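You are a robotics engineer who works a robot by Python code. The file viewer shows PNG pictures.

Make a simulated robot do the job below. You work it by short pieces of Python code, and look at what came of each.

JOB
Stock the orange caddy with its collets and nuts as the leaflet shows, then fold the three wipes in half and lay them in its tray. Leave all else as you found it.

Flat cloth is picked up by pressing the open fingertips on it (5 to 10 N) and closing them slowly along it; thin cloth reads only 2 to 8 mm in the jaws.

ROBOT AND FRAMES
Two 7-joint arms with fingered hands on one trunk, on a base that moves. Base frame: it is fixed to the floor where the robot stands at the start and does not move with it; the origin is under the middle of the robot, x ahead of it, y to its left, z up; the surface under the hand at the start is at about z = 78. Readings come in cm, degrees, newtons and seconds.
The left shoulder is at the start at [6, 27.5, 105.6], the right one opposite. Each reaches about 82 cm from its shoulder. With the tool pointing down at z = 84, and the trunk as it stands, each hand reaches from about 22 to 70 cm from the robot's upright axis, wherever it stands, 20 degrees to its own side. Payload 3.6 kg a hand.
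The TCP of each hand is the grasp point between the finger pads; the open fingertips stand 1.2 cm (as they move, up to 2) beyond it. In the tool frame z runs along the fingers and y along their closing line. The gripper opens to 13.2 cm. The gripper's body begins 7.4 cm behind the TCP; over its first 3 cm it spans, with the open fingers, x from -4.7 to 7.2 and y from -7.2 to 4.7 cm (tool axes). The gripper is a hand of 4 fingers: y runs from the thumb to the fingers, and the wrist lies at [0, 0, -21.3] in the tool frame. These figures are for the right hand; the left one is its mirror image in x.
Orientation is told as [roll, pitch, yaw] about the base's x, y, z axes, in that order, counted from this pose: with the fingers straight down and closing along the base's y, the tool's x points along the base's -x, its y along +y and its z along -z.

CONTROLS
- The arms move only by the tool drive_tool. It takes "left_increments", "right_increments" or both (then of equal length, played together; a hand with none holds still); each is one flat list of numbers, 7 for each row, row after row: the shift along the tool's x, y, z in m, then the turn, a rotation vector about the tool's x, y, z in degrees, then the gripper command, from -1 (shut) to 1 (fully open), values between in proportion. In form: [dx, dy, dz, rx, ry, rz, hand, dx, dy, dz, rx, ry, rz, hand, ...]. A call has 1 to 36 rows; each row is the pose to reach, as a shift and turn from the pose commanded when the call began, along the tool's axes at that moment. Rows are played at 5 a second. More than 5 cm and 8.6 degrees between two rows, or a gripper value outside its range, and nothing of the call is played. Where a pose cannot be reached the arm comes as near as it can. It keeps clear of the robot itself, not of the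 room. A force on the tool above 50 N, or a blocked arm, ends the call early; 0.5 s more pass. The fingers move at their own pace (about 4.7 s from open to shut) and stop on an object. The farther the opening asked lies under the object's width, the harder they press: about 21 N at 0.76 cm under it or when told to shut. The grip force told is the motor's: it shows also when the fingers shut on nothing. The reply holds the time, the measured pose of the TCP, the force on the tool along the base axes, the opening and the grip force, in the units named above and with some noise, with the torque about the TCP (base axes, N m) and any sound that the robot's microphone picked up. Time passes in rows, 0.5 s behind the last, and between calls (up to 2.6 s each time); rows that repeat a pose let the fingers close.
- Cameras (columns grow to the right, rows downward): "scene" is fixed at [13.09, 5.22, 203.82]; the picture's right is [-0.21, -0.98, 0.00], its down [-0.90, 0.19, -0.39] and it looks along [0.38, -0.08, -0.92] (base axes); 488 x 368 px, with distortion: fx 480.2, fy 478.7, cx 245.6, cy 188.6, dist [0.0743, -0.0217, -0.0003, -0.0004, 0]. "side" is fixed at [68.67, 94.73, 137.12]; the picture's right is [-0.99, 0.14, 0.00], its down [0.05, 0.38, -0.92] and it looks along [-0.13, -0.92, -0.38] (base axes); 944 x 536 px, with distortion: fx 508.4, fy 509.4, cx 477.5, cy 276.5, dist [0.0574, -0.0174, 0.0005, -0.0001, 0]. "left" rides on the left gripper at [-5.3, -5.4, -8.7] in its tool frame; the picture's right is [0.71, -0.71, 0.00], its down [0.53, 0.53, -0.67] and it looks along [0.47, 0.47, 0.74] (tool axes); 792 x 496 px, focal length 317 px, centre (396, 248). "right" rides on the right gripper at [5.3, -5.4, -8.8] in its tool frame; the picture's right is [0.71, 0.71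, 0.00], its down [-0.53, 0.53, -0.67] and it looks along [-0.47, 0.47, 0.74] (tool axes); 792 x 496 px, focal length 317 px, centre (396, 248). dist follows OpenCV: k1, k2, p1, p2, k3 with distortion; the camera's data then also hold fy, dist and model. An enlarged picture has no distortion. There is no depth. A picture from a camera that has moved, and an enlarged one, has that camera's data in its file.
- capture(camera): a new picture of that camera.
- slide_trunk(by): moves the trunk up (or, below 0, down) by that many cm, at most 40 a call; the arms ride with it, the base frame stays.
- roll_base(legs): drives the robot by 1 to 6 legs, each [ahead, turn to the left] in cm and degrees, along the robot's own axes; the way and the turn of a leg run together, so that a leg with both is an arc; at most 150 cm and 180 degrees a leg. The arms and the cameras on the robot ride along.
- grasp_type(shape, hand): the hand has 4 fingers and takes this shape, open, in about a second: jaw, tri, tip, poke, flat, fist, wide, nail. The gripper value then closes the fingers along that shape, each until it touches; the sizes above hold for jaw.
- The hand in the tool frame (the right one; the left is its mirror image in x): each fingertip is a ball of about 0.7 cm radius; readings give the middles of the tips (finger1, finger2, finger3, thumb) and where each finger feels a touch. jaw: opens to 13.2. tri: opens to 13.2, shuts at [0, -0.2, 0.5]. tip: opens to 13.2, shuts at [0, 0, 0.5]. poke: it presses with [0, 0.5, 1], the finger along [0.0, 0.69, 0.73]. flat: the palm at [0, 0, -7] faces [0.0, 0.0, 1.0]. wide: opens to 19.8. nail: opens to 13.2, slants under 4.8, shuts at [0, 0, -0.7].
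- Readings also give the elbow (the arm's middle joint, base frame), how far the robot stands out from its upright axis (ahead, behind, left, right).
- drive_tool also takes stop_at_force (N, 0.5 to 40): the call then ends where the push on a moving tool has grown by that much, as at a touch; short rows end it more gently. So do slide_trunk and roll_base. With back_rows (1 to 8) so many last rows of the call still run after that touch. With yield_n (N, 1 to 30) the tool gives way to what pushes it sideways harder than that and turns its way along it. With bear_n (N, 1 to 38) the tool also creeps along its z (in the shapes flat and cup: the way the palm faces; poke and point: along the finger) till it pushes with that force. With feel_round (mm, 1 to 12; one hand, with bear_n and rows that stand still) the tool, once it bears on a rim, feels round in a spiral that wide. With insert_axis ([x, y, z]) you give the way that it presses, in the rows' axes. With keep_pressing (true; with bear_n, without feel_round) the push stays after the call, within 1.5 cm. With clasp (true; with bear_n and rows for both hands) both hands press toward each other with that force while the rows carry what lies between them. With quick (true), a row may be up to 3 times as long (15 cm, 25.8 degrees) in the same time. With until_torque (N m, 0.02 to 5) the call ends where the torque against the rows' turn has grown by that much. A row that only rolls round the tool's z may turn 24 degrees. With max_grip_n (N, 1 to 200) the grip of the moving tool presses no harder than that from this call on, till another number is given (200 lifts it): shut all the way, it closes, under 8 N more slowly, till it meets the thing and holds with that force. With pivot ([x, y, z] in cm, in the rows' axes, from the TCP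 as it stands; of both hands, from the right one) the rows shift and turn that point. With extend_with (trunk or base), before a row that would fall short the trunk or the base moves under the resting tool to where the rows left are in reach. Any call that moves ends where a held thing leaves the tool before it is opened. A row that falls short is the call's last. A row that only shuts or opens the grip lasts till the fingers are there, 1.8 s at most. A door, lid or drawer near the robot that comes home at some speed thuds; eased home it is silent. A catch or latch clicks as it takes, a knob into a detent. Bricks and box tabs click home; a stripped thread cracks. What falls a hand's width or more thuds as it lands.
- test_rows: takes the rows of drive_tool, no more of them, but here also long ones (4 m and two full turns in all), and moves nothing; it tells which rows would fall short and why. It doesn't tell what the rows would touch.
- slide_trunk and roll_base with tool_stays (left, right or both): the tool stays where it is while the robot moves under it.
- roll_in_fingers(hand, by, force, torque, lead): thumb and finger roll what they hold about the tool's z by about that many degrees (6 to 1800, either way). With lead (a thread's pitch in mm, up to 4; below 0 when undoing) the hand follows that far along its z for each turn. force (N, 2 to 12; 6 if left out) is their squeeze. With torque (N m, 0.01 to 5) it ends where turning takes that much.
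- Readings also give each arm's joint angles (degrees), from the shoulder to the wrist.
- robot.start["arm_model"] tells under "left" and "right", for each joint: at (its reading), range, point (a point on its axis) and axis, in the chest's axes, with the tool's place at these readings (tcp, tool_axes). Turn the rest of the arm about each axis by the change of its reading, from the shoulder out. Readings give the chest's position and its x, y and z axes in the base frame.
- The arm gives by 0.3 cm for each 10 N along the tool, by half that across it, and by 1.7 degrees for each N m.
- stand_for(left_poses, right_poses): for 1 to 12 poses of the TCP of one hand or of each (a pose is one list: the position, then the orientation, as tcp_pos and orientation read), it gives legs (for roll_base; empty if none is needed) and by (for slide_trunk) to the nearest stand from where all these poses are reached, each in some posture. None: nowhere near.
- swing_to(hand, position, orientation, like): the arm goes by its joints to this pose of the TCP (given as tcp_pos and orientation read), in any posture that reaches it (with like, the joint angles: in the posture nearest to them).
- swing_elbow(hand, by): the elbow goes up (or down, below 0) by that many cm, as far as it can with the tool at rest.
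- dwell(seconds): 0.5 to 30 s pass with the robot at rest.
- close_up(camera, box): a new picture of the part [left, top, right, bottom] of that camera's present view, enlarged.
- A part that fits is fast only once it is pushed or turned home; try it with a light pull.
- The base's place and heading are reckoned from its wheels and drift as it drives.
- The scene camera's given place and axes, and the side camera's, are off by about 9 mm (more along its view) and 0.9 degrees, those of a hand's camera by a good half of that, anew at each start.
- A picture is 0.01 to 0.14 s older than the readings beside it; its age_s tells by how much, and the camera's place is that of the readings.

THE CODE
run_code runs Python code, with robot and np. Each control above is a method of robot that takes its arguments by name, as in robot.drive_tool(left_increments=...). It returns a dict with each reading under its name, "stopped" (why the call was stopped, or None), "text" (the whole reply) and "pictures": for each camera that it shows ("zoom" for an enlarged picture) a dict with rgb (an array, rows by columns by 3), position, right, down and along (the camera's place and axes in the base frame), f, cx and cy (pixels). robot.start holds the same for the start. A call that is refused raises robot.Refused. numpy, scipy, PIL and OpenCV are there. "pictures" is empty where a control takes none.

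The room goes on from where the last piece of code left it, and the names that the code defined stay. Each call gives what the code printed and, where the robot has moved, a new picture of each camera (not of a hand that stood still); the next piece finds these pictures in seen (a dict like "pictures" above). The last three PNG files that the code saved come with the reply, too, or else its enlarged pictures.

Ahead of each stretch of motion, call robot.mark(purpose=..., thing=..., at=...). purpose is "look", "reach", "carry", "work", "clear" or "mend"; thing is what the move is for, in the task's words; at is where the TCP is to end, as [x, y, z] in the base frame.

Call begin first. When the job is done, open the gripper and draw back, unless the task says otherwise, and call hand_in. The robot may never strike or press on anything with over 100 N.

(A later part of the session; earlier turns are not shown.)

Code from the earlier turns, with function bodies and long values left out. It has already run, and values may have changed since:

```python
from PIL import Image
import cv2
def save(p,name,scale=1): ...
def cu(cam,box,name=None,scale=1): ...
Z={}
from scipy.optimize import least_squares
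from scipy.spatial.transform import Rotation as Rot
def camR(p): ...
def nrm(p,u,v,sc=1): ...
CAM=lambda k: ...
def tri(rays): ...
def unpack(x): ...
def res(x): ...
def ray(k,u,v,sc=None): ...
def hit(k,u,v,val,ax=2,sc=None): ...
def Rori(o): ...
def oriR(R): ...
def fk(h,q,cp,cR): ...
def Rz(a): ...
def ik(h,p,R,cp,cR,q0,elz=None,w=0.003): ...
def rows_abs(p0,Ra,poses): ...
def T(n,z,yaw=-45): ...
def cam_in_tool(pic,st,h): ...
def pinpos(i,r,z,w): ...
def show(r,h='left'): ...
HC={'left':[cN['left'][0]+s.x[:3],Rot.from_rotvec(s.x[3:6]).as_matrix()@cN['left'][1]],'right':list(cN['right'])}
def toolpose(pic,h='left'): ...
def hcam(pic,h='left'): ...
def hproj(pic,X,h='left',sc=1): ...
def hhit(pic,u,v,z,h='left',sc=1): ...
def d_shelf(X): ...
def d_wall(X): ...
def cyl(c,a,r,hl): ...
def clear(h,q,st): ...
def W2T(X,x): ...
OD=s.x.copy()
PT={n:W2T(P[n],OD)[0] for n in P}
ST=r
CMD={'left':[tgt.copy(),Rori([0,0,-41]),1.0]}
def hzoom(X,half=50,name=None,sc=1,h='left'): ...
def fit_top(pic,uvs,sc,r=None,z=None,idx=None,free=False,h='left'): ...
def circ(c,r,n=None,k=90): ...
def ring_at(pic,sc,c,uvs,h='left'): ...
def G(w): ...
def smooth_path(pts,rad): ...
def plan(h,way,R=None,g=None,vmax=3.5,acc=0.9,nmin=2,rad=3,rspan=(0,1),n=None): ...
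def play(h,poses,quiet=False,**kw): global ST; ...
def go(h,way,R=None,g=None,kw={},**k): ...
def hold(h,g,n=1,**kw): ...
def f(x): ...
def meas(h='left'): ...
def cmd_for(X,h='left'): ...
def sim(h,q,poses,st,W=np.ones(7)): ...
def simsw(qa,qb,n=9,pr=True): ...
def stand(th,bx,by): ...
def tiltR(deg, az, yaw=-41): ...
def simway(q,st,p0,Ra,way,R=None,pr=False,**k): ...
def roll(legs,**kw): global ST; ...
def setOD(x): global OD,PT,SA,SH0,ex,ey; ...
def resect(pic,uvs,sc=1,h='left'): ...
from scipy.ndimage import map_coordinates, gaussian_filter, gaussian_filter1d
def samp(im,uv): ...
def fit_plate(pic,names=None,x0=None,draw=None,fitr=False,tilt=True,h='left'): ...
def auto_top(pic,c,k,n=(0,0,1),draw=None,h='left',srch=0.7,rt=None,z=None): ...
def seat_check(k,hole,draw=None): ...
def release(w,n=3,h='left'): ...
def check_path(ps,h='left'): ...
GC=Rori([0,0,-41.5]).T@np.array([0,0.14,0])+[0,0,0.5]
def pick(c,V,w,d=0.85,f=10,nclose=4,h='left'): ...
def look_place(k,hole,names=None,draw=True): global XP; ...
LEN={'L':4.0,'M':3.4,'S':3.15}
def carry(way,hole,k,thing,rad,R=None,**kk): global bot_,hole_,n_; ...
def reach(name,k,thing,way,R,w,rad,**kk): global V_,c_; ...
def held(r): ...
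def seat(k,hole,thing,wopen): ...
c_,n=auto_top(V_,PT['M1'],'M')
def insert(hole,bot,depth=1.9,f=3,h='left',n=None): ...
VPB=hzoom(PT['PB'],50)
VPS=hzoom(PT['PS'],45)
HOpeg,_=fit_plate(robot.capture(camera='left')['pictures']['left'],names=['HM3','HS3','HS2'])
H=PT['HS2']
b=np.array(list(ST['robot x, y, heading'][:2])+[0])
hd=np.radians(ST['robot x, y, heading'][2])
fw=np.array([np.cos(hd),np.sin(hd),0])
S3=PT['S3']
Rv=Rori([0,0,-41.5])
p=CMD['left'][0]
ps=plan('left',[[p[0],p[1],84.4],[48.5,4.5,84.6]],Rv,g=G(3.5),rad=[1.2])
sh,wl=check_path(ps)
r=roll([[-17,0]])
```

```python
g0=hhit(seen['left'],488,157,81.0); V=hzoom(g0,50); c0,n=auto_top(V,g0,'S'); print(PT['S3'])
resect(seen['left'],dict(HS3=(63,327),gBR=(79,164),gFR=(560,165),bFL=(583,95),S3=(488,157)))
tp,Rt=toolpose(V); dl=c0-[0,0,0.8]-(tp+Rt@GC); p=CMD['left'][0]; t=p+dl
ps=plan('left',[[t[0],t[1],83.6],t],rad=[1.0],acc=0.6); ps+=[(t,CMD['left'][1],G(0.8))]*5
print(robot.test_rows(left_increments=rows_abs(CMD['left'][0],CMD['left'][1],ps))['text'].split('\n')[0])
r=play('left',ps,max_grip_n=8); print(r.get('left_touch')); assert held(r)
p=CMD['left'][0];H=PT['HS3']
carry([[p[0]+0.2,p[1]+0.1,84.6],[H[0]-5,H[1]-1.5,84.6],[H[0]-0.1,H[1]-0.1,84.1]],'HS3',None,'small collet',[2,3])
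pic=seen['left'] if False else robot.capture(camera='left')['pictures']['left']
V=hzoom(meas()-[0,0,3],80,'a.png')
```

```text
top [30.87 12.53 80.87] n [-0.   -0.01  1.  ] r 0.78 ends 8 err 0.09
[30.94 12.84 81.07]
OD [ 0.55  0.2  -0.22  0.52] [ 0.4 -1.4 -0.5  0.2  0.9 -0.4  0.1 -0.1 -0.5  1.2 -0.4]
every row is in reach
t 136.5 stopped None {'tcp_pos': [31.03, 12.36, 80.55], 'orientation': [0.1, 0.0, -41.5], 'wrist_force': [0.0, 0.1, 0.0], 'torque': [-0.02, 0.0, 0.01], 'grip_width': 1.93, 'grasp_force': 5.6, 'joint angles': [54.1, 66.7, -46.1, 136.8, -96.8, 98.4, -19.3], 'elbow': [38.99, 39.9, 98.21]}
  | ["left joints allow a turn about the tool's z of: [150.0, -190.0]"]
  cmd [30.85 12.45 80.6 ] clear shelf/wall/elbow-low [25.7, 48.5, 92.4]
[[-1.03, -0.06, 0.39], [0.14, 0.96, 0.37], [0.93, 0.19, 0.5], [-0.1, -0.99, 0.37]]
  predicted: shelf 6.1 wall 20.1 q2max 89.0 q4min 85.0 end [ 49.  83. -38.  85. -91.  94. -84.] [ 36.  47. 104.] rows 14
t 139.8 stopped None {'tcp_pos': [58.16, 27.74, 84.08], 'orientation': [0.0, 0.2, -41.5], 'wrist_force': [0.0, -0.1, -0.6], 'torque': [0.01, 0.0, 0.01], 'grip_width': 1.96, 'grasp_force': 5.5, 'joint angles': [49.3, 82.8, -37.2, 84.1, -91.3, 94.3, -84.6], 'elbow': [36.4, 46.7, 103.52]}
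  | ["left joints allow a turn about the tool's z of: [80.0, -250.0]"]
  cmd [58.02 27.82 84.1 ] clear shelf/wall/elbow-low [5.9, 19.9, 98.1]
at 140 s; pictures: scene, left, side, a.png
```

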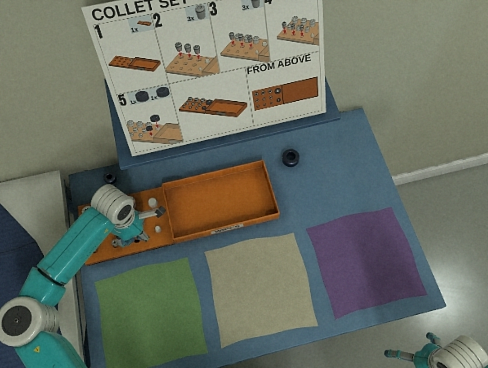

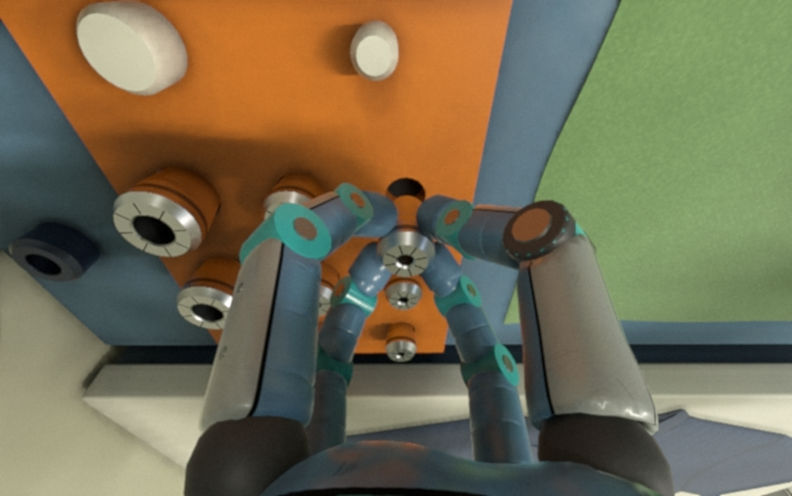

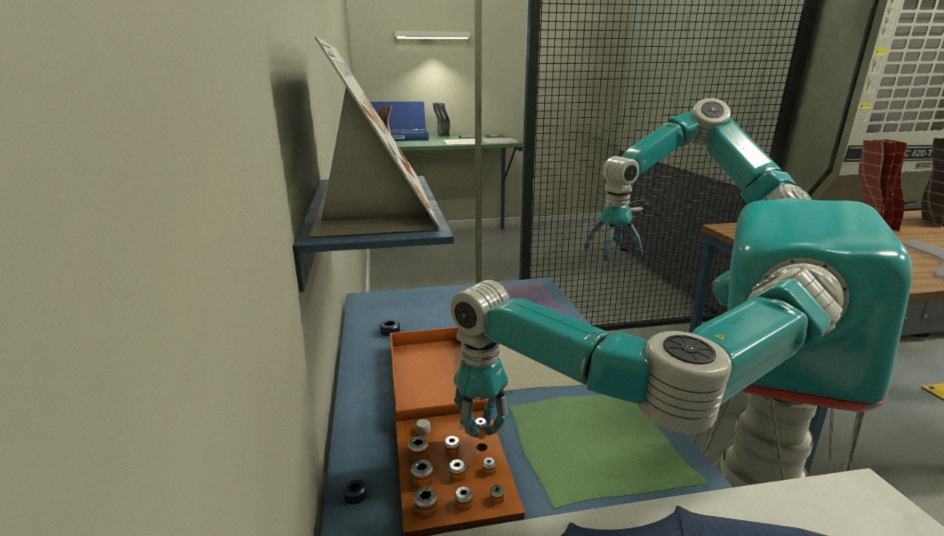

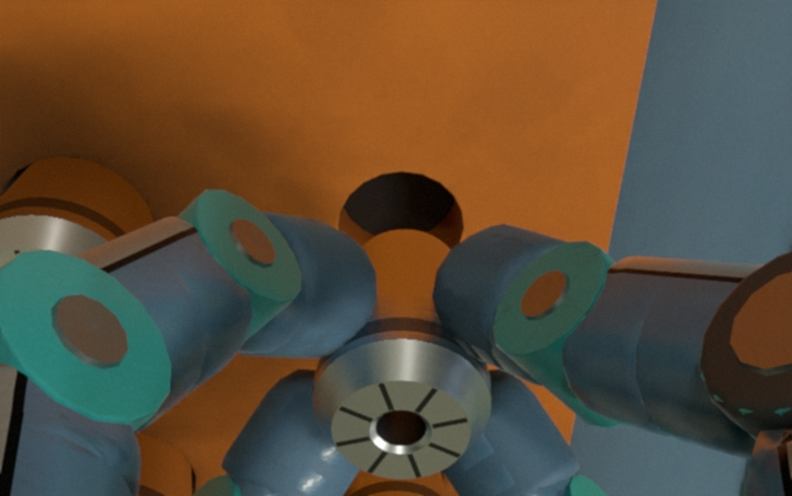

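```python
tops={}
for n,k in [('HL3','L'),('HS2','S'),('HS1','S')]:
    g0=PT[n]+[0,0,LEN[k]-1.2]; V=hzoom(g0,42); tops[n]=auto_top(V,g0,k)[0]-[0,0,LEN[k]-1.2]; print(n,tops[n],tops[n]-PT[n])
def edge_circle(pic,c,r,chan,sign,win=0.3,fix_r=False,arc=None,h='left',draw=None,zfree=False):
    im=gaussian_filter(chan,1.2); Hh,Ww=im.shape; c=np.array(c,float); t=np.linspace(0,2*np.pi,90,endpoint=False) if arc is None else np.radians(np.linspace(*arc,60))
    for w in (win,win/2,win/4):
        E=[];UV=[]
        for a in t:
            rr=r+np.linspace(-w,w,61); X=c+rr[:,None]*np.array([np.cos(a),np.sin(a),0]); uv=hproj(pic,X,h)
            if uv.min()<2 or uv[:,0].max()>Ww-3 or uv[:,1].max()>Hh-3: continue
            g=gaussian_filter1d(samp(im,uv),1.0,order=1); g=np.abs(g) if sign==0 else g*sign; k=np.argmax(g)
            if 1<k<59: E.append(X[k]);UV.append(uv[k])
        E=np.array(E); r0=r
        s=least_squares(lambda x:np.r_[(np.linalg.norm(E[:,:2]-x[:2],axis=1)-x[2])/0.015,(x[2]-r0)*(1e4 if fix_r else 0)],[c[0],c[1],r],loss='cauchy'); c[:2]=s.x[:2]; r=s.x[2]
    print('circle',c,'r',round(r,3),'inl',int((np.abs(s.fun[:-1])<2).sum()),'/',len(E))
    if draw:
        im2=pic['rgb'].copy()
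        for u,v in hproj(pic,circ(c,r,k=40),h): cv2.circle(im2,(int(round(u)),int(round(v))),1,(0,255,0),-1)
        Image.fromarray(im2).save(draw)
    return c,r
zp=np.mean([tops['HL3'][2],tops['HS2'][2]])
V=hzoom(PT['HS3'],45); g0=hhit(seen['left'],406,194,zp)
hole_,_=edge_circle(V,g0,0.945,V['rgb'][...,0].astype(float),1,arc=(175,365),fix_r=True,draw='a.png')
Vc=hzoom(meas(),50); c,n_=auto_top(Vc,meas()+[0,0.1,0.45],'S'); bot_=c-toolpose(Vc)[0]+toolpose(V)[0]-3.15*n_; print('delta',hole_-bot_,PT['HS3'])
PEG={}
for n,r0,Vold in [('PB',1.12,VPB),('PS',0.55,VPS)]:
    Vn=hzoom(PT[n],52)
    for zz in (1.5,1.6):
        a,ra=edge_circle(Vn,[*PT[n][:2],zp+zz],r0,Vn['rgb'][...,1].astype(float),-1,win=0.35,draw=n+'.png'); b_,rb=edge_circle(Vold,[*HOpeg[n][:2],HOpeg['HS3'][2]+zz],r0,Vold['rgb'][...,1].astype(float),-1,win=0.25)
        print(n,zz,'rel HS3 now',a-hole_,'before',b_-HOpeg['HS3'],'map',HOpeg[n]-HOpeg['HS3'])
```

```text
top [68.44 28.88 82.46] n [-0. -0.  1.] r 1.38 ends 8 err 0.21
HL3 [68.44 28.88 79.66] [-0.05  0.39  0.04]
top [57.71 33.78 81.61] n [-0.01 -0.01  1.  ] r 0.78 ends 8 err 0.07
HS2 [57.71 33.78 79.66] [-0.11  0.28  0.04]
top [57.44 39.45 81.62] n [-0. -0.  1.] r 0.78 ends 8 err 0.07
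HS1 [57.44 39.45 79.67] [-0.08  0.38  0.04]
circle [58.03 28.24 79.66] r 0.945 inl 60 / 60
top [58.18 27.91 84.58] n [0.04 0.02 1.  ] r 0.78 ends 8 err 0.15
delta [-0.03  0.38 -1.77] [58.12 27.92 79.62]
circle [67.58 22.75 81.16] r 1.057 inl 78 / 90
circle [67.5  23.03 81.15] r 1.058 inl 82 / 90
PB 1.5 rel HS3 now [ 9.56 -5.49  1.5 ] before [ 9.54 -5.49  1.5 ] map [ 9.51 -5.48  1.6 ]
circle [67.51 22.73 81.26] r 1.048 inl 79 / 90
circle [67.47 23.02 81.25] r 1.049 inl 82 / 90
PB 1.6 rel HS3 now [ 9.48 -5.52  1.6 ] before [ 9.51 -5.5   1.6 ] map [ 9.51 -5.48  1.6 ]
circle [59.52 22.1  81.16] r 0.73 inl 60 / 89
circle [59.48 22.54 81.15] r 0.552 inl 90 / 90
PS 1.5 rel HS3 now [ 1.49 -6.14  1.5 ] before [ 1.52 -5.98  1.5 ] map [ 1.59 -6.12  1.51]
circle [59.51 22.08 81.26] r 0.723 inl 60 / 89
circle [59.45 22.52 81.25] r 0.596 inl 58 / 84
PS 1.6 rel HS3 now [ 1.48 -6.16  1.6 ] before [ 1.49 -6.01  1.6 ] map [ 1.59 -6.12  1.51]
at 140 s; pictures: a.png, PB.png, PS.png
```

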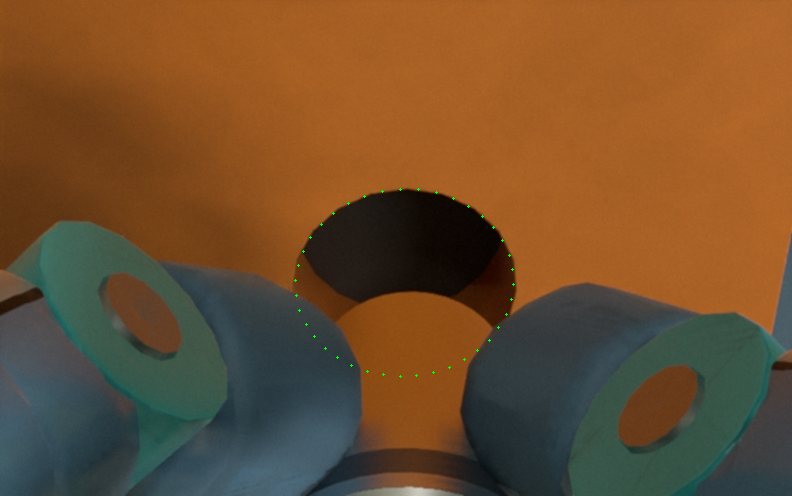

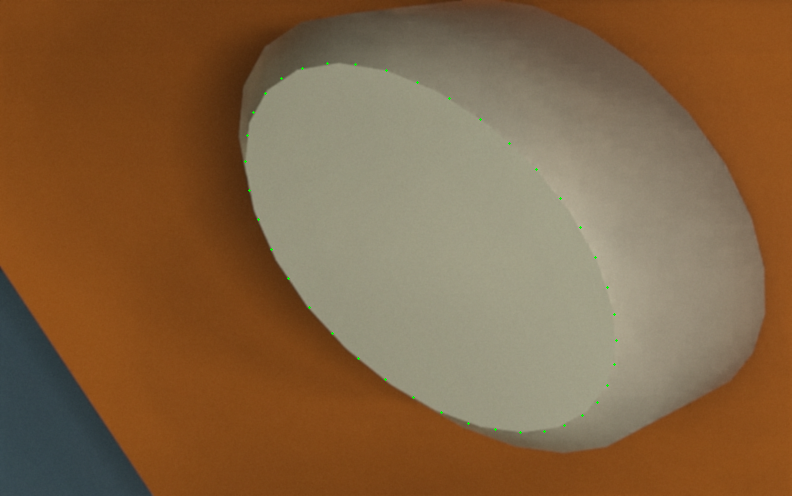

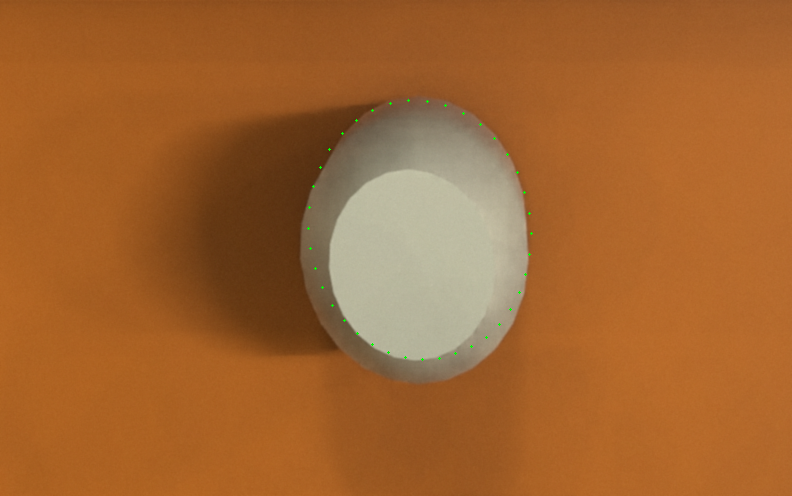

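```python
HS3now=hole_.copy()
setOD(OD+[-0.08,0.33,0.04,0])
if seat('S','HS3','small collet',3.4):
    p=CMD['left'][0]
    robot.mark(purpose='reach',thing='large nut',at=[74.3,-18.0,79.7])
    ps=plan('left',[[p[0],p[1],84.6],[56.5,-0.5,85.0]],tiltR(5,-35,-38.5),g=G(6.4),rad=[1.2],rspan=(0.25,1))
    ps=[(a,b_,G(3.5) if i<3 else g) for i,(a,b_,g) in enumerate(ps)]
    sh,wl=check_path(ps); assert sh>1
    play('left',ps)
    r=roll([[17.3,-3]])
```

```text
stop stopped in row 9 (le [58.0, 28.04, 81.06] [0.0, 0.3, -0.1] delta [-0.13  0.34 -1.77] depth below rim 1.25 []
top [57.97 28.18 81.6 ] n [-0.01 -0.01  1.  ] r 0.78 ends 8 err 0.1
top over hole [-0.06 -0.06  1.94] expected 1.95
  opened 3.4 [0.1, 0.5, 1.0]
  predicted: shelf 4.3 wall 21.1 q2max 84.0 q4min 66.0 end [  76.   46.  -48.   66. -108.   98.  -63.] [ 41.  25. 101.] rows 13
t 146.7 stopped None {'tcp_pos': [56.51, -0.54, 84.98], 'orientation': [0.4, -4.8, -38.7], 'wrist_force': [0.1, 0.1, 0.2], 'torque': [-0.02, 0.02, 0.01], 'grip_width': 6.38, 'grasp_force': 0.1, 'joint angles': [76.3, 45.8, -49.2, 65.6, -106.6, 97.6, -63.1], 'elbow': [40.9, 25.3, 101.2]}
  | ["left joints allow a turn about the tool's z of: [110.0, -240.0]"]
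  cmd [56.5 -0.5 85. ] clear shelf/wall/elbow-low [5.4, 24.7, 95.0]
base [3.39, -0.05, -37.5] [4.96, -1.03, 103.28]
t 148.7 stopped None {'tcp_pos': [69.88, -14.1, 84.99], 'orientation': [0.4, -4.8, -41.8], 'wrist_force': [0.2, 0.1, 0.1], 'torque': [-0.02, 0.04, 0.01], 'grip_width': 6.38, 'grasp_force': 0.0, 'joint angles': [76.2, 46.0, -49.1, 66.0, -106.6, 97.6, -62.9], 'elbow': [55.7, 12.61, 101.2]}
at 149 s; pictures: scene, right, left, side, 245_zoom.png
```

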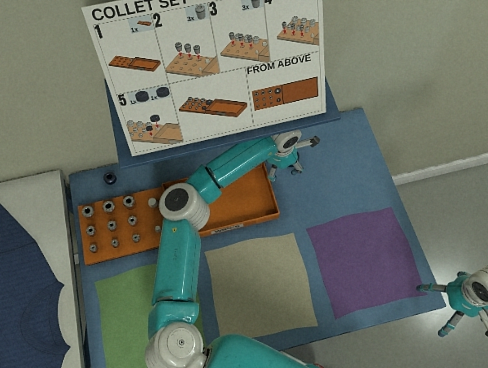

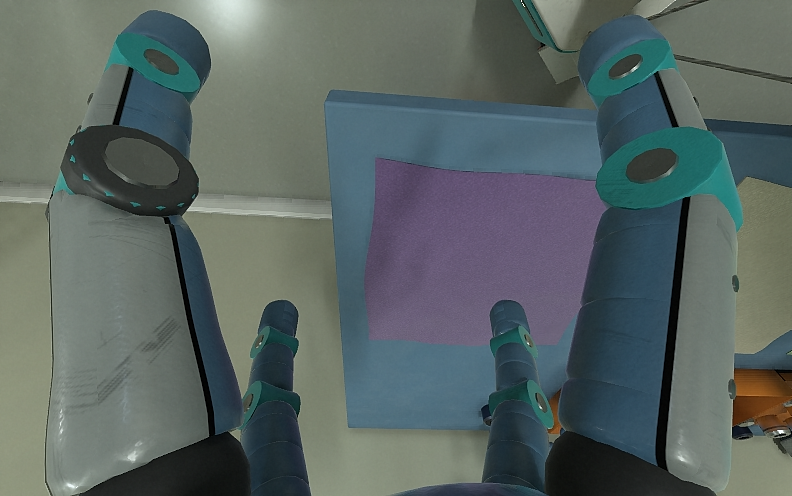

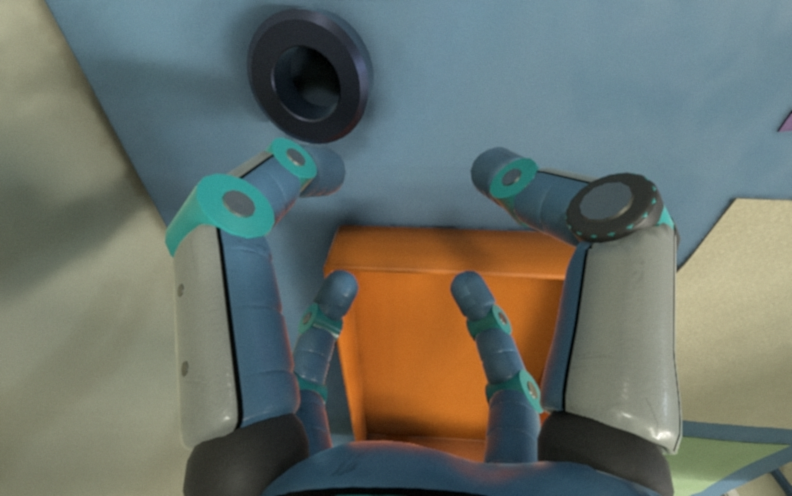

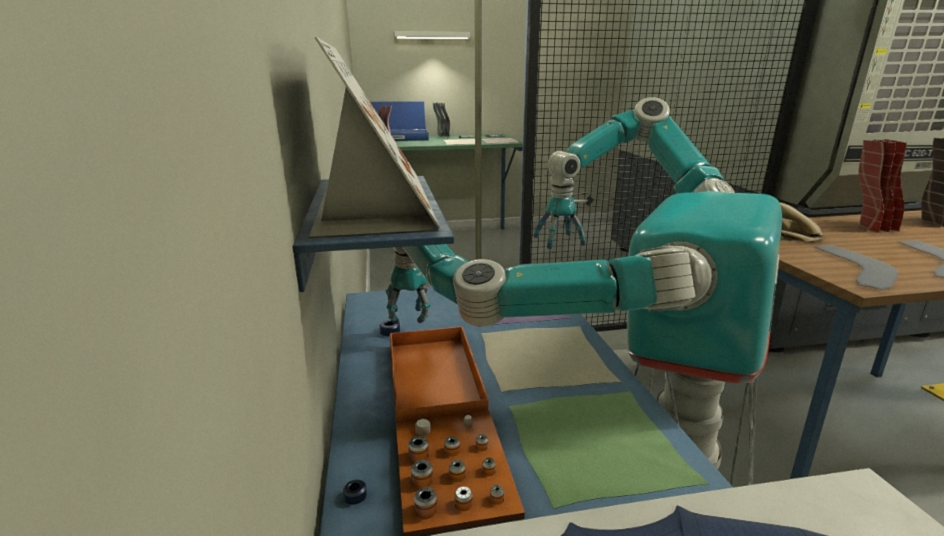

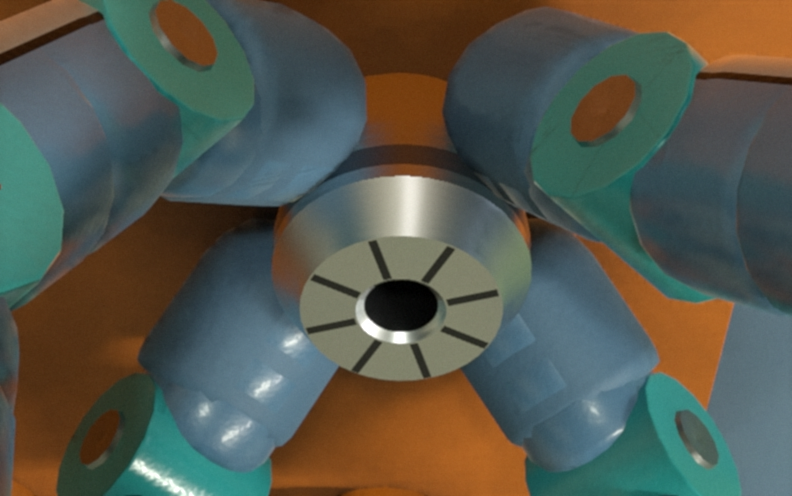

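```python
g0=hhit(seen['left'],305,85,80.15); VN=hzoom(g0-[0,0,0.5],76); im=np.clip(VN['rgb'].astype(float)*2.2,0,255).astype(np.uint8); Image.fromarray(cv2.resize(im,None,fx=1.4,fy=1.4,interpolation=cv2.INTER_CUBIC)).save('a.png'); print(g0)
```

```text
[ 74.5  -18.21  80.15]
at 149 s; pictures: a.png
```

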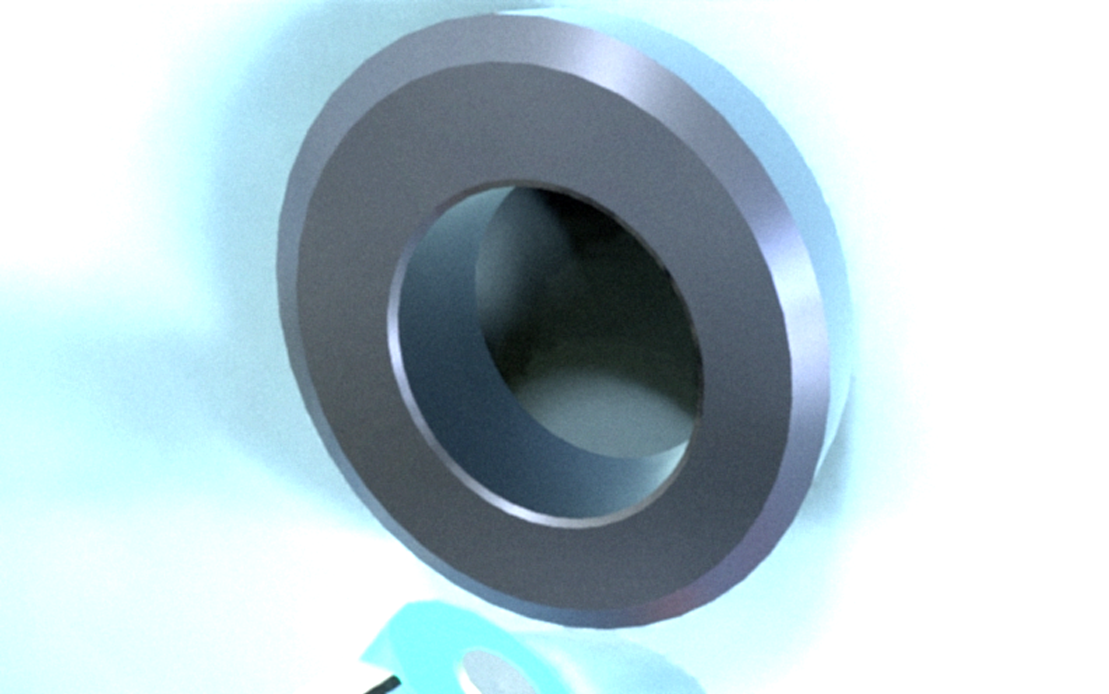

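```python
def fit_rings(pic,sc,rings,c0,fixed,h='left',free=False):
    # rings: name -> (uvs, r0, dz0); fixed: name -> dict(r=,dz=)
    o,R=hcam(pic,h); names_=list(rings)
    D={n:np.array([R@np.r_[nrm(pic,u,v,sc),1] for u,v in rings[n][0]]) for n in names_}
    def f(x):
        c=x[:3]; nn=Rot.from_rotvec([x[3],x[4],0]).as_matrix()[:,2]; r=[]
        for i,n in enumerate(names_):
            rr,dz=x[5+2*i:7+2*i]; cc=c-nn*dz; X=o+D[n]*(((cc-o)@nn)/(D[n]@nn))[:,None]
            r+=list((np.linalg.norm(X-cc,axis=1)-rr)/0.01)
            fx=fixed.get(n,{}); r.append((rr-fx['r'])/0.002 if 'r' in fx else 0); r.append((dz-fx['dz'])/0.002 if 'dz' in fx else 0)
        return np.r_[r,x[3:5]/(0.1 if free else 0.003)]
    s=least_squares(f,np.r_[c0,0,0,np.concatenate([rings[n][1:] for n in names_])],loss='soft_l1')
    nn=Rot.from_rotvec([s.x[3],s.x[4],0]).as_matrix()[:,2]
    print('c',s.x[:3],'n',nn.round(3),{n:tuple(s.x[5+2*i:7+2*i].round(3).tolist()) for i,n in enumerate(names_)},'res',np.abs(s.fun).mean().round(2))
    return s.x[:3],nn
rings=dict(top=([(500,62),(380,108),(310,215),(297,290),(340,450),(450,560),(600,610),(720,570),(790,410),(760,250),(640,108)],2.2,0),
ch=([(510,14),(380,50),(290,190),(277,270),(610,628),(750,580),(828,420),(800,230),(680,72)],2.5,0.3),
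bore=([(520,180),(430,218),(388,320),(440,455),(575,528),(670,485),(703,380),(640,232)],1.4,0),
bb=([(476,280),(495,370),(560,440),(630,458),(685,445),(500,200)],1.3,2.2),
ob=([(600,8),(740,90),(830,230),(855,340)],2.5,2.2))
cN_,n=fit_rings(VN,1.4,rings,g0,dict(top=dict(dz=0),bore=dict(dz=0),ch=dict(r=2.5),ob=dict(r=2.5)))
print(hhit(seen['left'],733,199,77.95),PT['bBR'],PT['NB'])
```

```text
c [ 74.44 -18.17  80.16] n [-0.  0.  1.] {'top': (2.184, -0.0), 'ch': (2.5, 0.345), 'bore': (1.396, 0.0), 'bb': (1.347, 2.144), 'ob': (2.5, 1.687)} res 1.13
[ 52.58 -13.81  77.95] [ 51.97 -13.71  78.07] [ 74.13 -18.16  80.15]
at 149 s; pictures: none, as the robot has not moved
```

```python
def pick_far(c,V,w,d,f,zover,R=None,nclose=5):
    tp,Rt=toolpose(V); p=CMD['left'][0]; Rn=CMD['left'][1] if R is None else R
    t=p+np.array(c)-[0,0,d]-(tp+Rn@GC)
    ps=plan('left',[[t[0],t[1],zover],t],Rn,rad=[1.0],acc=0.6,rspan=(0,0.6)); sh,wl=check_path(ps); ps+=[(t,Rn,G(w-1.3))]*nclose
    tx=robot.test_rows(left_increments=rows_abs(CMD['left'][0],CMD['left'][1],ps))['text'].split('\n')[0]; assert tx.startswith('every') and sh>1 and wl>0.8,tx
    r=play('left',ps,max_grip_n=f); print(r.get('left_touch')); return r
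r=pick_far(cN_,VN,5.0,0.9,13,82.6); assert held(r)
setOD(OD+[0.15,0,0,0])
p=CMD['left'][0];H=PT['PB']
carry([[p[0]-0.5,p[1]+0.5,85.0],[H[0]+0.3,H[1]-4,84.9],[H[0]-0.1,H[1]-0.2,84.3]],'PB',None,'large nut',[2.5,2])
VN2=hzoom(meas()-[0,0,1.5],95); im=np.clip(VN2['rgb'].astype(float)*1.5,0,255).astype(np.uint8); Image.fromarray(cv2.resize(im,None,fx=1.4,fy=1.4,interpolation=cv2.INTER_CUBIC)).save('a.png')
```

```text
predicted: shelf 3.6 wall 7.9 q2max 46.0 q4min 27.0 end [  83.   29.  -53.   27. -110.   86.  -82.] [ 52.   3. 101.] rows 8
t 152.8 stopped None {'tcp_pos': [74.39, -18.19, 79.74], 'orientation': [0.5, -4.9, -41.8], 'wrist_force': [0.0, 0.1, 0.1], 'torque': [-0.01, 0.01, 0.02], 'grip_width': 4.77, 'grasp_force': 12.6, 'joint angles': [83.0, 30.1, -53.6, 29.1, -109.6, 86.5, -80.7], 'elbow': [52.52, 3.61, 101.42]}
  | ["left joints allow a turn about the tool's z of: [90.0, -250.0]"]
  cmd [ 74.41 -18.2   79.79] clear shelf/wall/elbow-low [8.4, 8.0, 95.2]
[[-2.47, -0.02, 0.37], [-0.07, 2.6, 0.53], [2.52, 0.06, 0.49], [-0.09, -2.43, 0.29]]
  predicted: shelf 2.7 wall 8.1 q2max 112.0 q4min 29.0 end [ 27. 112. -38. 103. -72.  66. -87.] [ 45.  41. 114.] rows 17
t 156.8 stopped None {'tcp_pos': [67.66, 22.5, 84.47], 'orientation': [0.2, -4.6, -41.8], 'wrist_force': [0.1, 0.3, -1.8], 'torque': [-0.04, 0.01, 0.01], 'grip_width': 4.72, 'grasp_force': 13.0, 'joint angles': [23.8, 111.3, -33.8, 102.5, -72.1, 67.3, -86.9], 'elbow': [44.59, 41.1, 113.89]}
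  | ["left joints allow a turn about the tool's z of: [80.0, -290.0]"]
  cmd [67.55 22.5  84.3 ] clear shelf/wall/elbow-low [3.1, 12.1, 107.4]
at 157 s; pictures: scene, left, side, a.png
```

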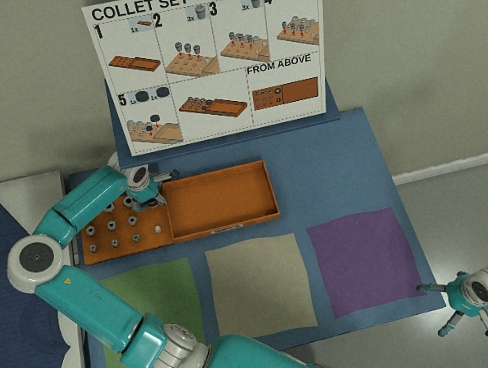

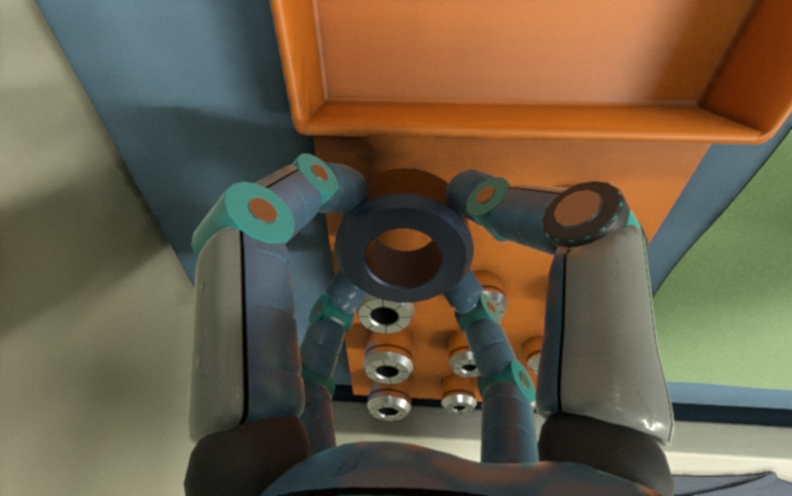

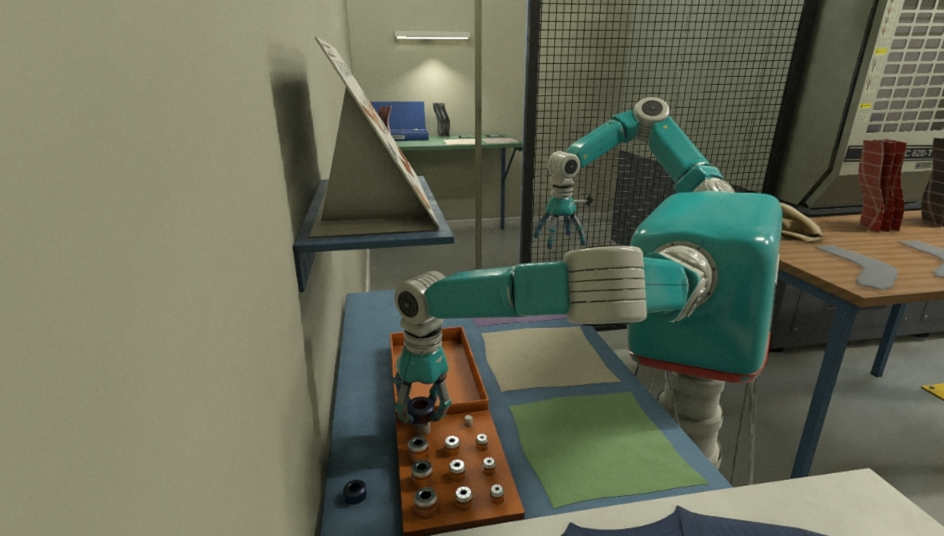

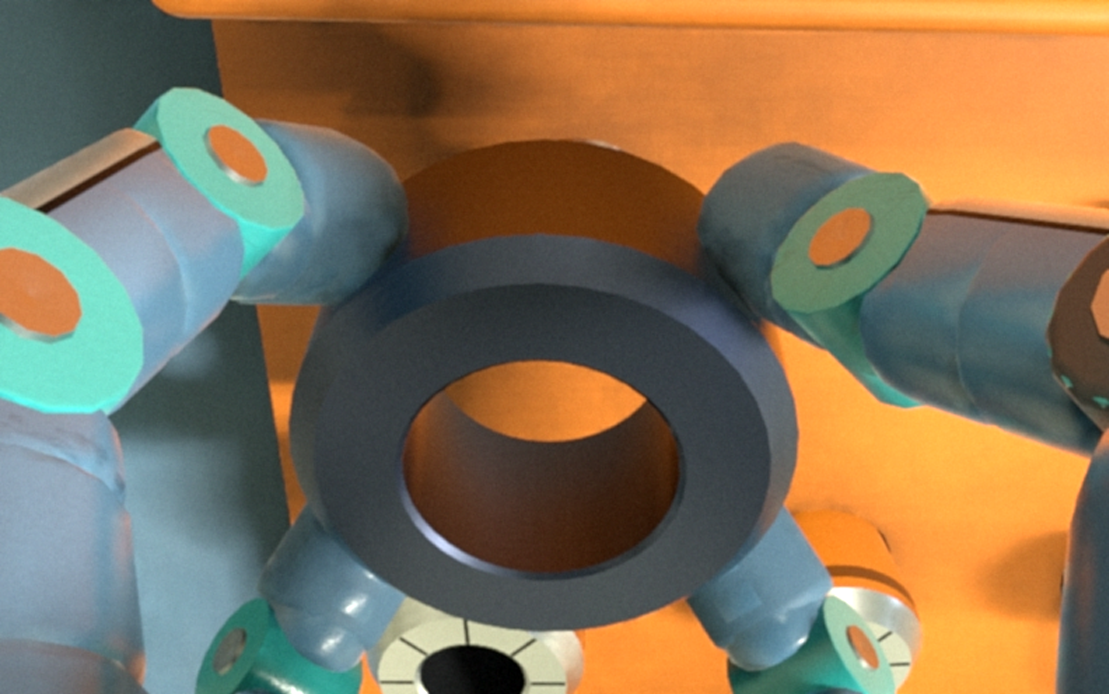

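```python
rings=dict(top=([(545,284),(420,318),(335,400),(315,470),(400,590),(545,629),(700,590),(770,470),(740,380),(650,305)],2.19,0),
ch=([(545,234),(420,258),(325,320),(292,430),(798,440),(770,340),(680,265)],2.5,0.3),
bore=([(540,360),(450,385),(402,460),(440,540),(545,579),(650,540),(686,470),(650,395)],1.4,0),
bb=([(452,398),(490,428),(550,442),(610,428),(645,403)],1.35,2.2),
ob=([(545,139),(440,162),(405,182),(660,165),(705,195)],2.5,2.2))
cn,n_=fit_rings(VN2,1.4,rings,meas()+[0,0,0.4],dict(top=dict(dz=0),bore=dict(dz=0),ch=dict(r=2.5),ob=dict(r=2.5),bb=dict(r=1.345)),free=True)
print('tool',toolpose(VN2)[0])
def plate_from(lst):
    D=[]
    for n,k in lst:
        g0=PT[n]+[0,0,LEN[k]-1.2]; V=hzoom(g0,42); t=auto_top(V,g0,k,srch=0.5)[0]-[0,0,LEN[k]-1.2]-toolpose(V)[0]+toolpose(VN2)[0]; D.append(t-PT[n]); print('  ',n,D[-1])
    return np.array(D)
D=plate_from([('HL2','L'),('HL1','L'),('HM1','M')])
print('PB map',PT['PB'],'sliver',hhit(VN2,603,143,PT['HL3'][2],sc=1.4),hhit(VN2,585,140,PT['HL3'][2],sc=1.4),hhit(VN2,620,149,PT['HL3'][2],sc=1.4))
Z['dz']=cu('side',[385,385,465,455],'a.png')
```

```text
c [67.7  22.64 84.96] n [-0.01 -0.01  1.  ] {'top': (2.173, -0.001), 'ch': (2.5, 0.296), 'bore': (1.381, 0.001), 'bb': (1.345, 2.262), 'ob': (2.5, 2.246)} res 1.24
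tool [67.64 22.42 84.47]
top [67.99 34.42 82.47] n [-0. -0.  1.] r 1.38 ends 8 err 0.12
   HL2 [-0.27  0.03  0.01]
top [67.66 40.05 82.46] n [-0. -0.  1.] r 1.38 ends 8 err 0.15
   HL1 [-0.28  0.08  0.01]
top [62.25 39.76 81.86] n [-0. -0.  1.] r 1.03 ends 8 err 0.17
   HM1 [-0.32  0.09 -0.  ]
PB map [67.65 22.7  81.27] sliver [67.23 21.54 79.66] [67.46 21.52 79.66] [67.01 21.6  79.66]
at 157 s; pictures: a.png
```

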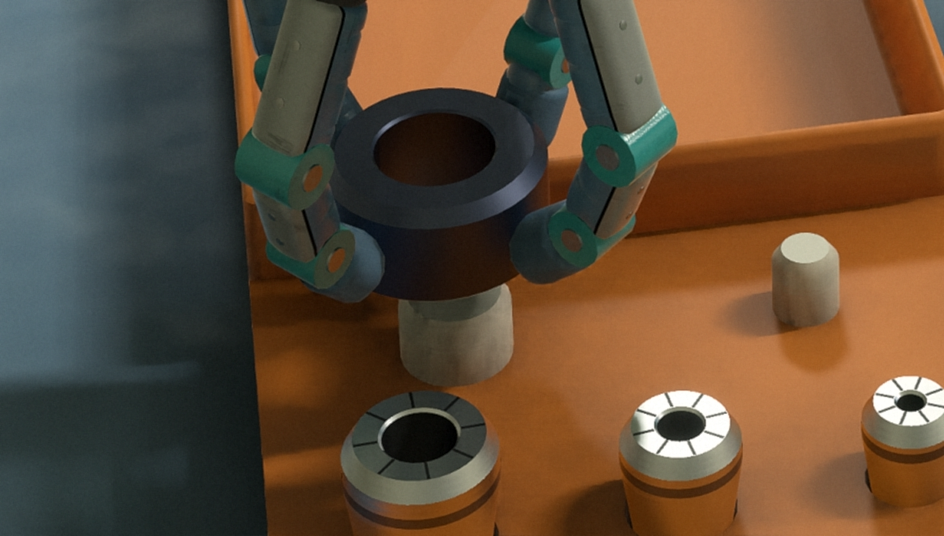

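```python
pic=seen['left']; tp,Rt=toolpose(pic); o,R=HC['left']
def pin(uv,ax):
    d=R@np.r_[nrm(pic,*uv),1]; return o+d*(-0.66-o[ax])/d[ax]
pins_now=dict(f1d=pin((320,171),1),f1m=pin((263,209),1),thd=pin((487,194),0),thm=pin((577,207),0)); print(pins_now,ST['left_fingertips'])
w1,w2=hhit(pic,312,135,81.85),hhit(pic,700,140,81.85); print('wall outer top edge',w1,w2)
dl=np.array([-0.32,0.12,-3.05]); tips=np.array(ST['left_fingertips'])
for nm,tip,jt in [('f1',tips[0],pins_now['f1d']*[1,0,1]),('th',tips[3],pins_now['thd']*[0,1,1])]:
  for op in (0,0.3):
    a=tp+dl+Rt@(tip+op*np.r_[tip[:2],0]/np.linalg.norm(tip[:2])); b_=tp+dl+Rt@(jt+op*np.r_[tip[:2],0]/np.linalg.norm(tip[:2]))
    X=a+(b_-a)*np.linspace(0,1,21)[:,None]; yw=w1[1]+(w2[1]-w1[1])*(X[:,0]-w1[0])/(w2[0]-w1[0])
    dist=np.hypot(np.maximum(X[:,1]-yw,0),np.maximum(X[:,2]-81.85,0)); print(nm,op,a,b_,'axis to wall',dist.min().round(2))
```

```text
{'f1d': array([-4.17, -0.66, -0.68]), 'f1m': array([-4.98, -0.66, -3.34]), 'thd': array([-0.66, -3.6 , -1.2 ]), 'thm': array([-0.66, -5.14, -3.41])} [[-2.86, 0.01, 0.4], [-0.04, 3.02, 0.56], [2.84, -0.02, 0.35], [0.02, -2.81, 0.34]]
wall outer top edge [71.48 19.55 81.85] [57.73 18.63 81.85]
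f1 0 [69.47 20.63 81.26] [70.37 19.81 82.44] axis to wall 0.62
f1 0.3 [69.7  20.43 81.28] [70.6  19.61 82.46] axis to wall 0.46
th 0 [65.45 20.44 81.08] [64.85 19.92 82.61] axis to wall 1.01
th 0.3 [65.25 20.22 81.08] [64.64 19.7  82.61] axis to wall 0.81
at 157 s; pictures: none, as the robot has not moved
```

```python
p,Ra,g=CMD['left']; m=meas()
dR=Rz(4)@Rot.from_rotvec(np.cross(n_,[0,0,1])).as_matrix(); tp=toolpose(VN2)[0]
bot=tp+dR@(cn-2.25*n_-tp); d=np.array([67.40,22.78,79.66])-bot; print(d)
ps=plan('left',[p+[d[0],d[1],-0.7],p+[d[0],d[1],d[2]+0.3]],dR@Ra,vmax=0.45,acc=0.35,rad=0.4,rspan=(0,0.35))
r=play('left',ps,stop_at_force=3)
V=hzoom(meas(),95,'a.png'); cu('side',[385,385,465,455],'b.png')
```

```text
[-0.3   0.13 -3.05]
t 158.9 stopped None {'tcp_pos': [67.42, 22.68, 81.72], 'orientation': [-0.4, -4.5, -38.0], 'wrist_force': [0.1, 0.2, -1.6], 'torque': [-0.03, 0.02, 0.01], 'grip_width': 4.72, 'grasp_force': 12.9, 'joint angles': [22.0, 109.4, -35.3, 102.9, -74.3, 64.1, -82.6], 'elbow': [45.09, 41.19, 112.8]}
  | ["left joints allow a turn about the tool's z of: [90.0, -250.0]"]
  cmd [67.26 22.62 81.55] clear shelf/wall/elbow-low [5.4, 12.6, 106.3]
at 159 s; pictures: scene, left, side, a.png, b.png
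```

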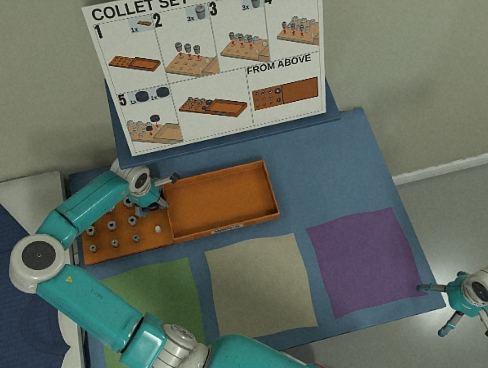

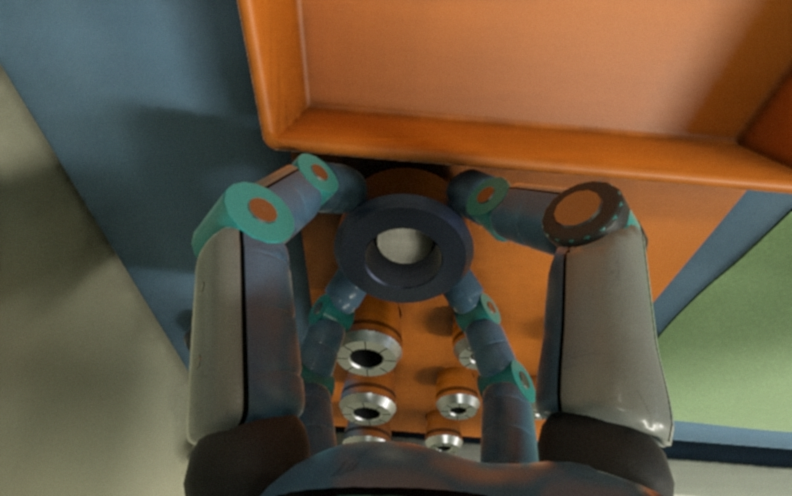

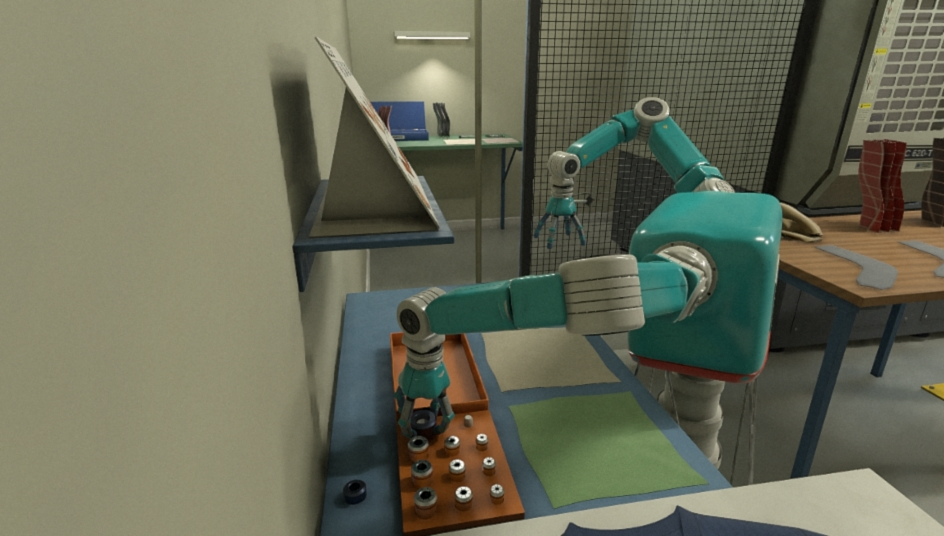

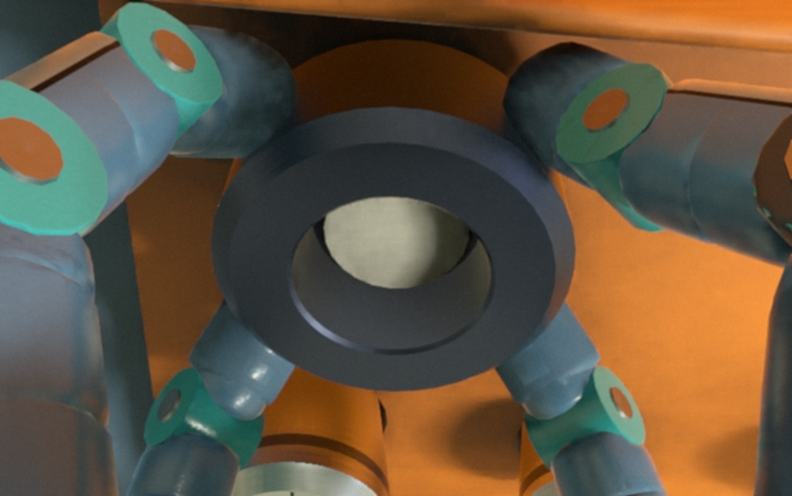

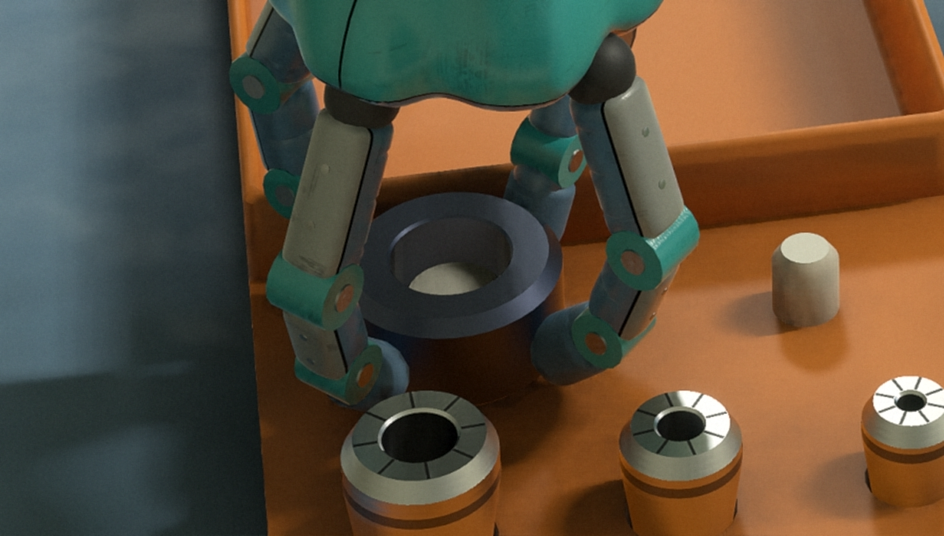

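```python
setOD(OD+[-0.25,0.08,0,0])
p=CMD['left'][0]; robot.mark(purpose='clear',thing='large nut',at=[float(p[0]),float(p[1]),85.0])
play('left',release(5.45,1))
T_=PT['NS']+[0.1,0,0]
ps=plan('left',[[p[0],p[1],84.8],[T_[0]-1.8,T_[1]-2,84.4],[T_[0]-0.3,T_[1],82.4]],tiltR(6,3,-41.5),g=G(4.8),rad=[1.3,2],rspan=(0.25,0.9))
ps=[(a,b_,G(5.45) if i<4 else g) for i,(a,b_,g) in enumerate(ps)]
sh,wl=check_path(ps); assert sh>1 and wl>0.8
robot.mark(purpose='reach',thing='small nut',at=[float(T_[0]),float(T_[1]),79.5])
play('left',ps)
def bright(V,name,k=1.8): Image.fromarray(cv2.resize(np.clip(V['rgb'].astype(float)*k,0,255).astype(np.uint8),None,fx=1.4,fy=1.4,interpolation=cv2.INTER_CUBIC)).save(name)
VN=hzoom(T_-[0,0,0.4],58); bright(VN,'a.png'); print(T_)
cu('side',[385,385,465,455],'b.png')
```

```text
t 161.0 stopped None {'tcp_pos': [67.42, 22.66, 81.67], 'orientation': [-0.4, -4.6, -38.1], 'wrist_force': [-0.2, 1.8, 1.1], 'torque': [-0.1, 0.03, -0.04], 'grip_width': 5.42, 'grasp_force': 0.2, 'joint angles': [22.0, 109.3, -35.2, 102.8, -74.4, 64.2, -82.6], 'elbow': [45.09, 41.19, 112.8]}
  | ["left joints allow a turn about the tool's z of: [90.0, -250.0]"]
  cmd [67.26 22.62 81.55] clear shelf/wall/elbow-low [5.4, 12.4, 106.3]
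  predicted: shelf 3.2 wall 2.8 q2max 112.0 q4min 67.0 end [  28.   98.  -35.   67.  -79.   76. -113.] [ 48.  40. 107.] rows 10
t 163.3 stopped None {'tcp_pos': [78.17, 33.96, 82.51], 'orientation': [4.2, -4.0, -41.7], 'wrist_force': [0.1, 0.2, 0.3], 'torque': [-0.03, 0.01, 0.01], 'grip_width': 4.84, 'grasp_force': 0.0, 'joint angles': [28.9, 97.0, -34.6, 66.5, -80.3, 77.0, -112.9], 'elbow': [47.79, 40.11, 107.08]}
  | ["left joints allow a turn about the tool's z of: [60.0, -280.0]"]
  cmd [77.92 34.01 82.4 ] clear shelf/wall/elbow-low [8.3, 2.6, 101.1]
[78.22 34.01 79.75]
at 163 s; pictures: scene, left, side, a.png, b.png
```

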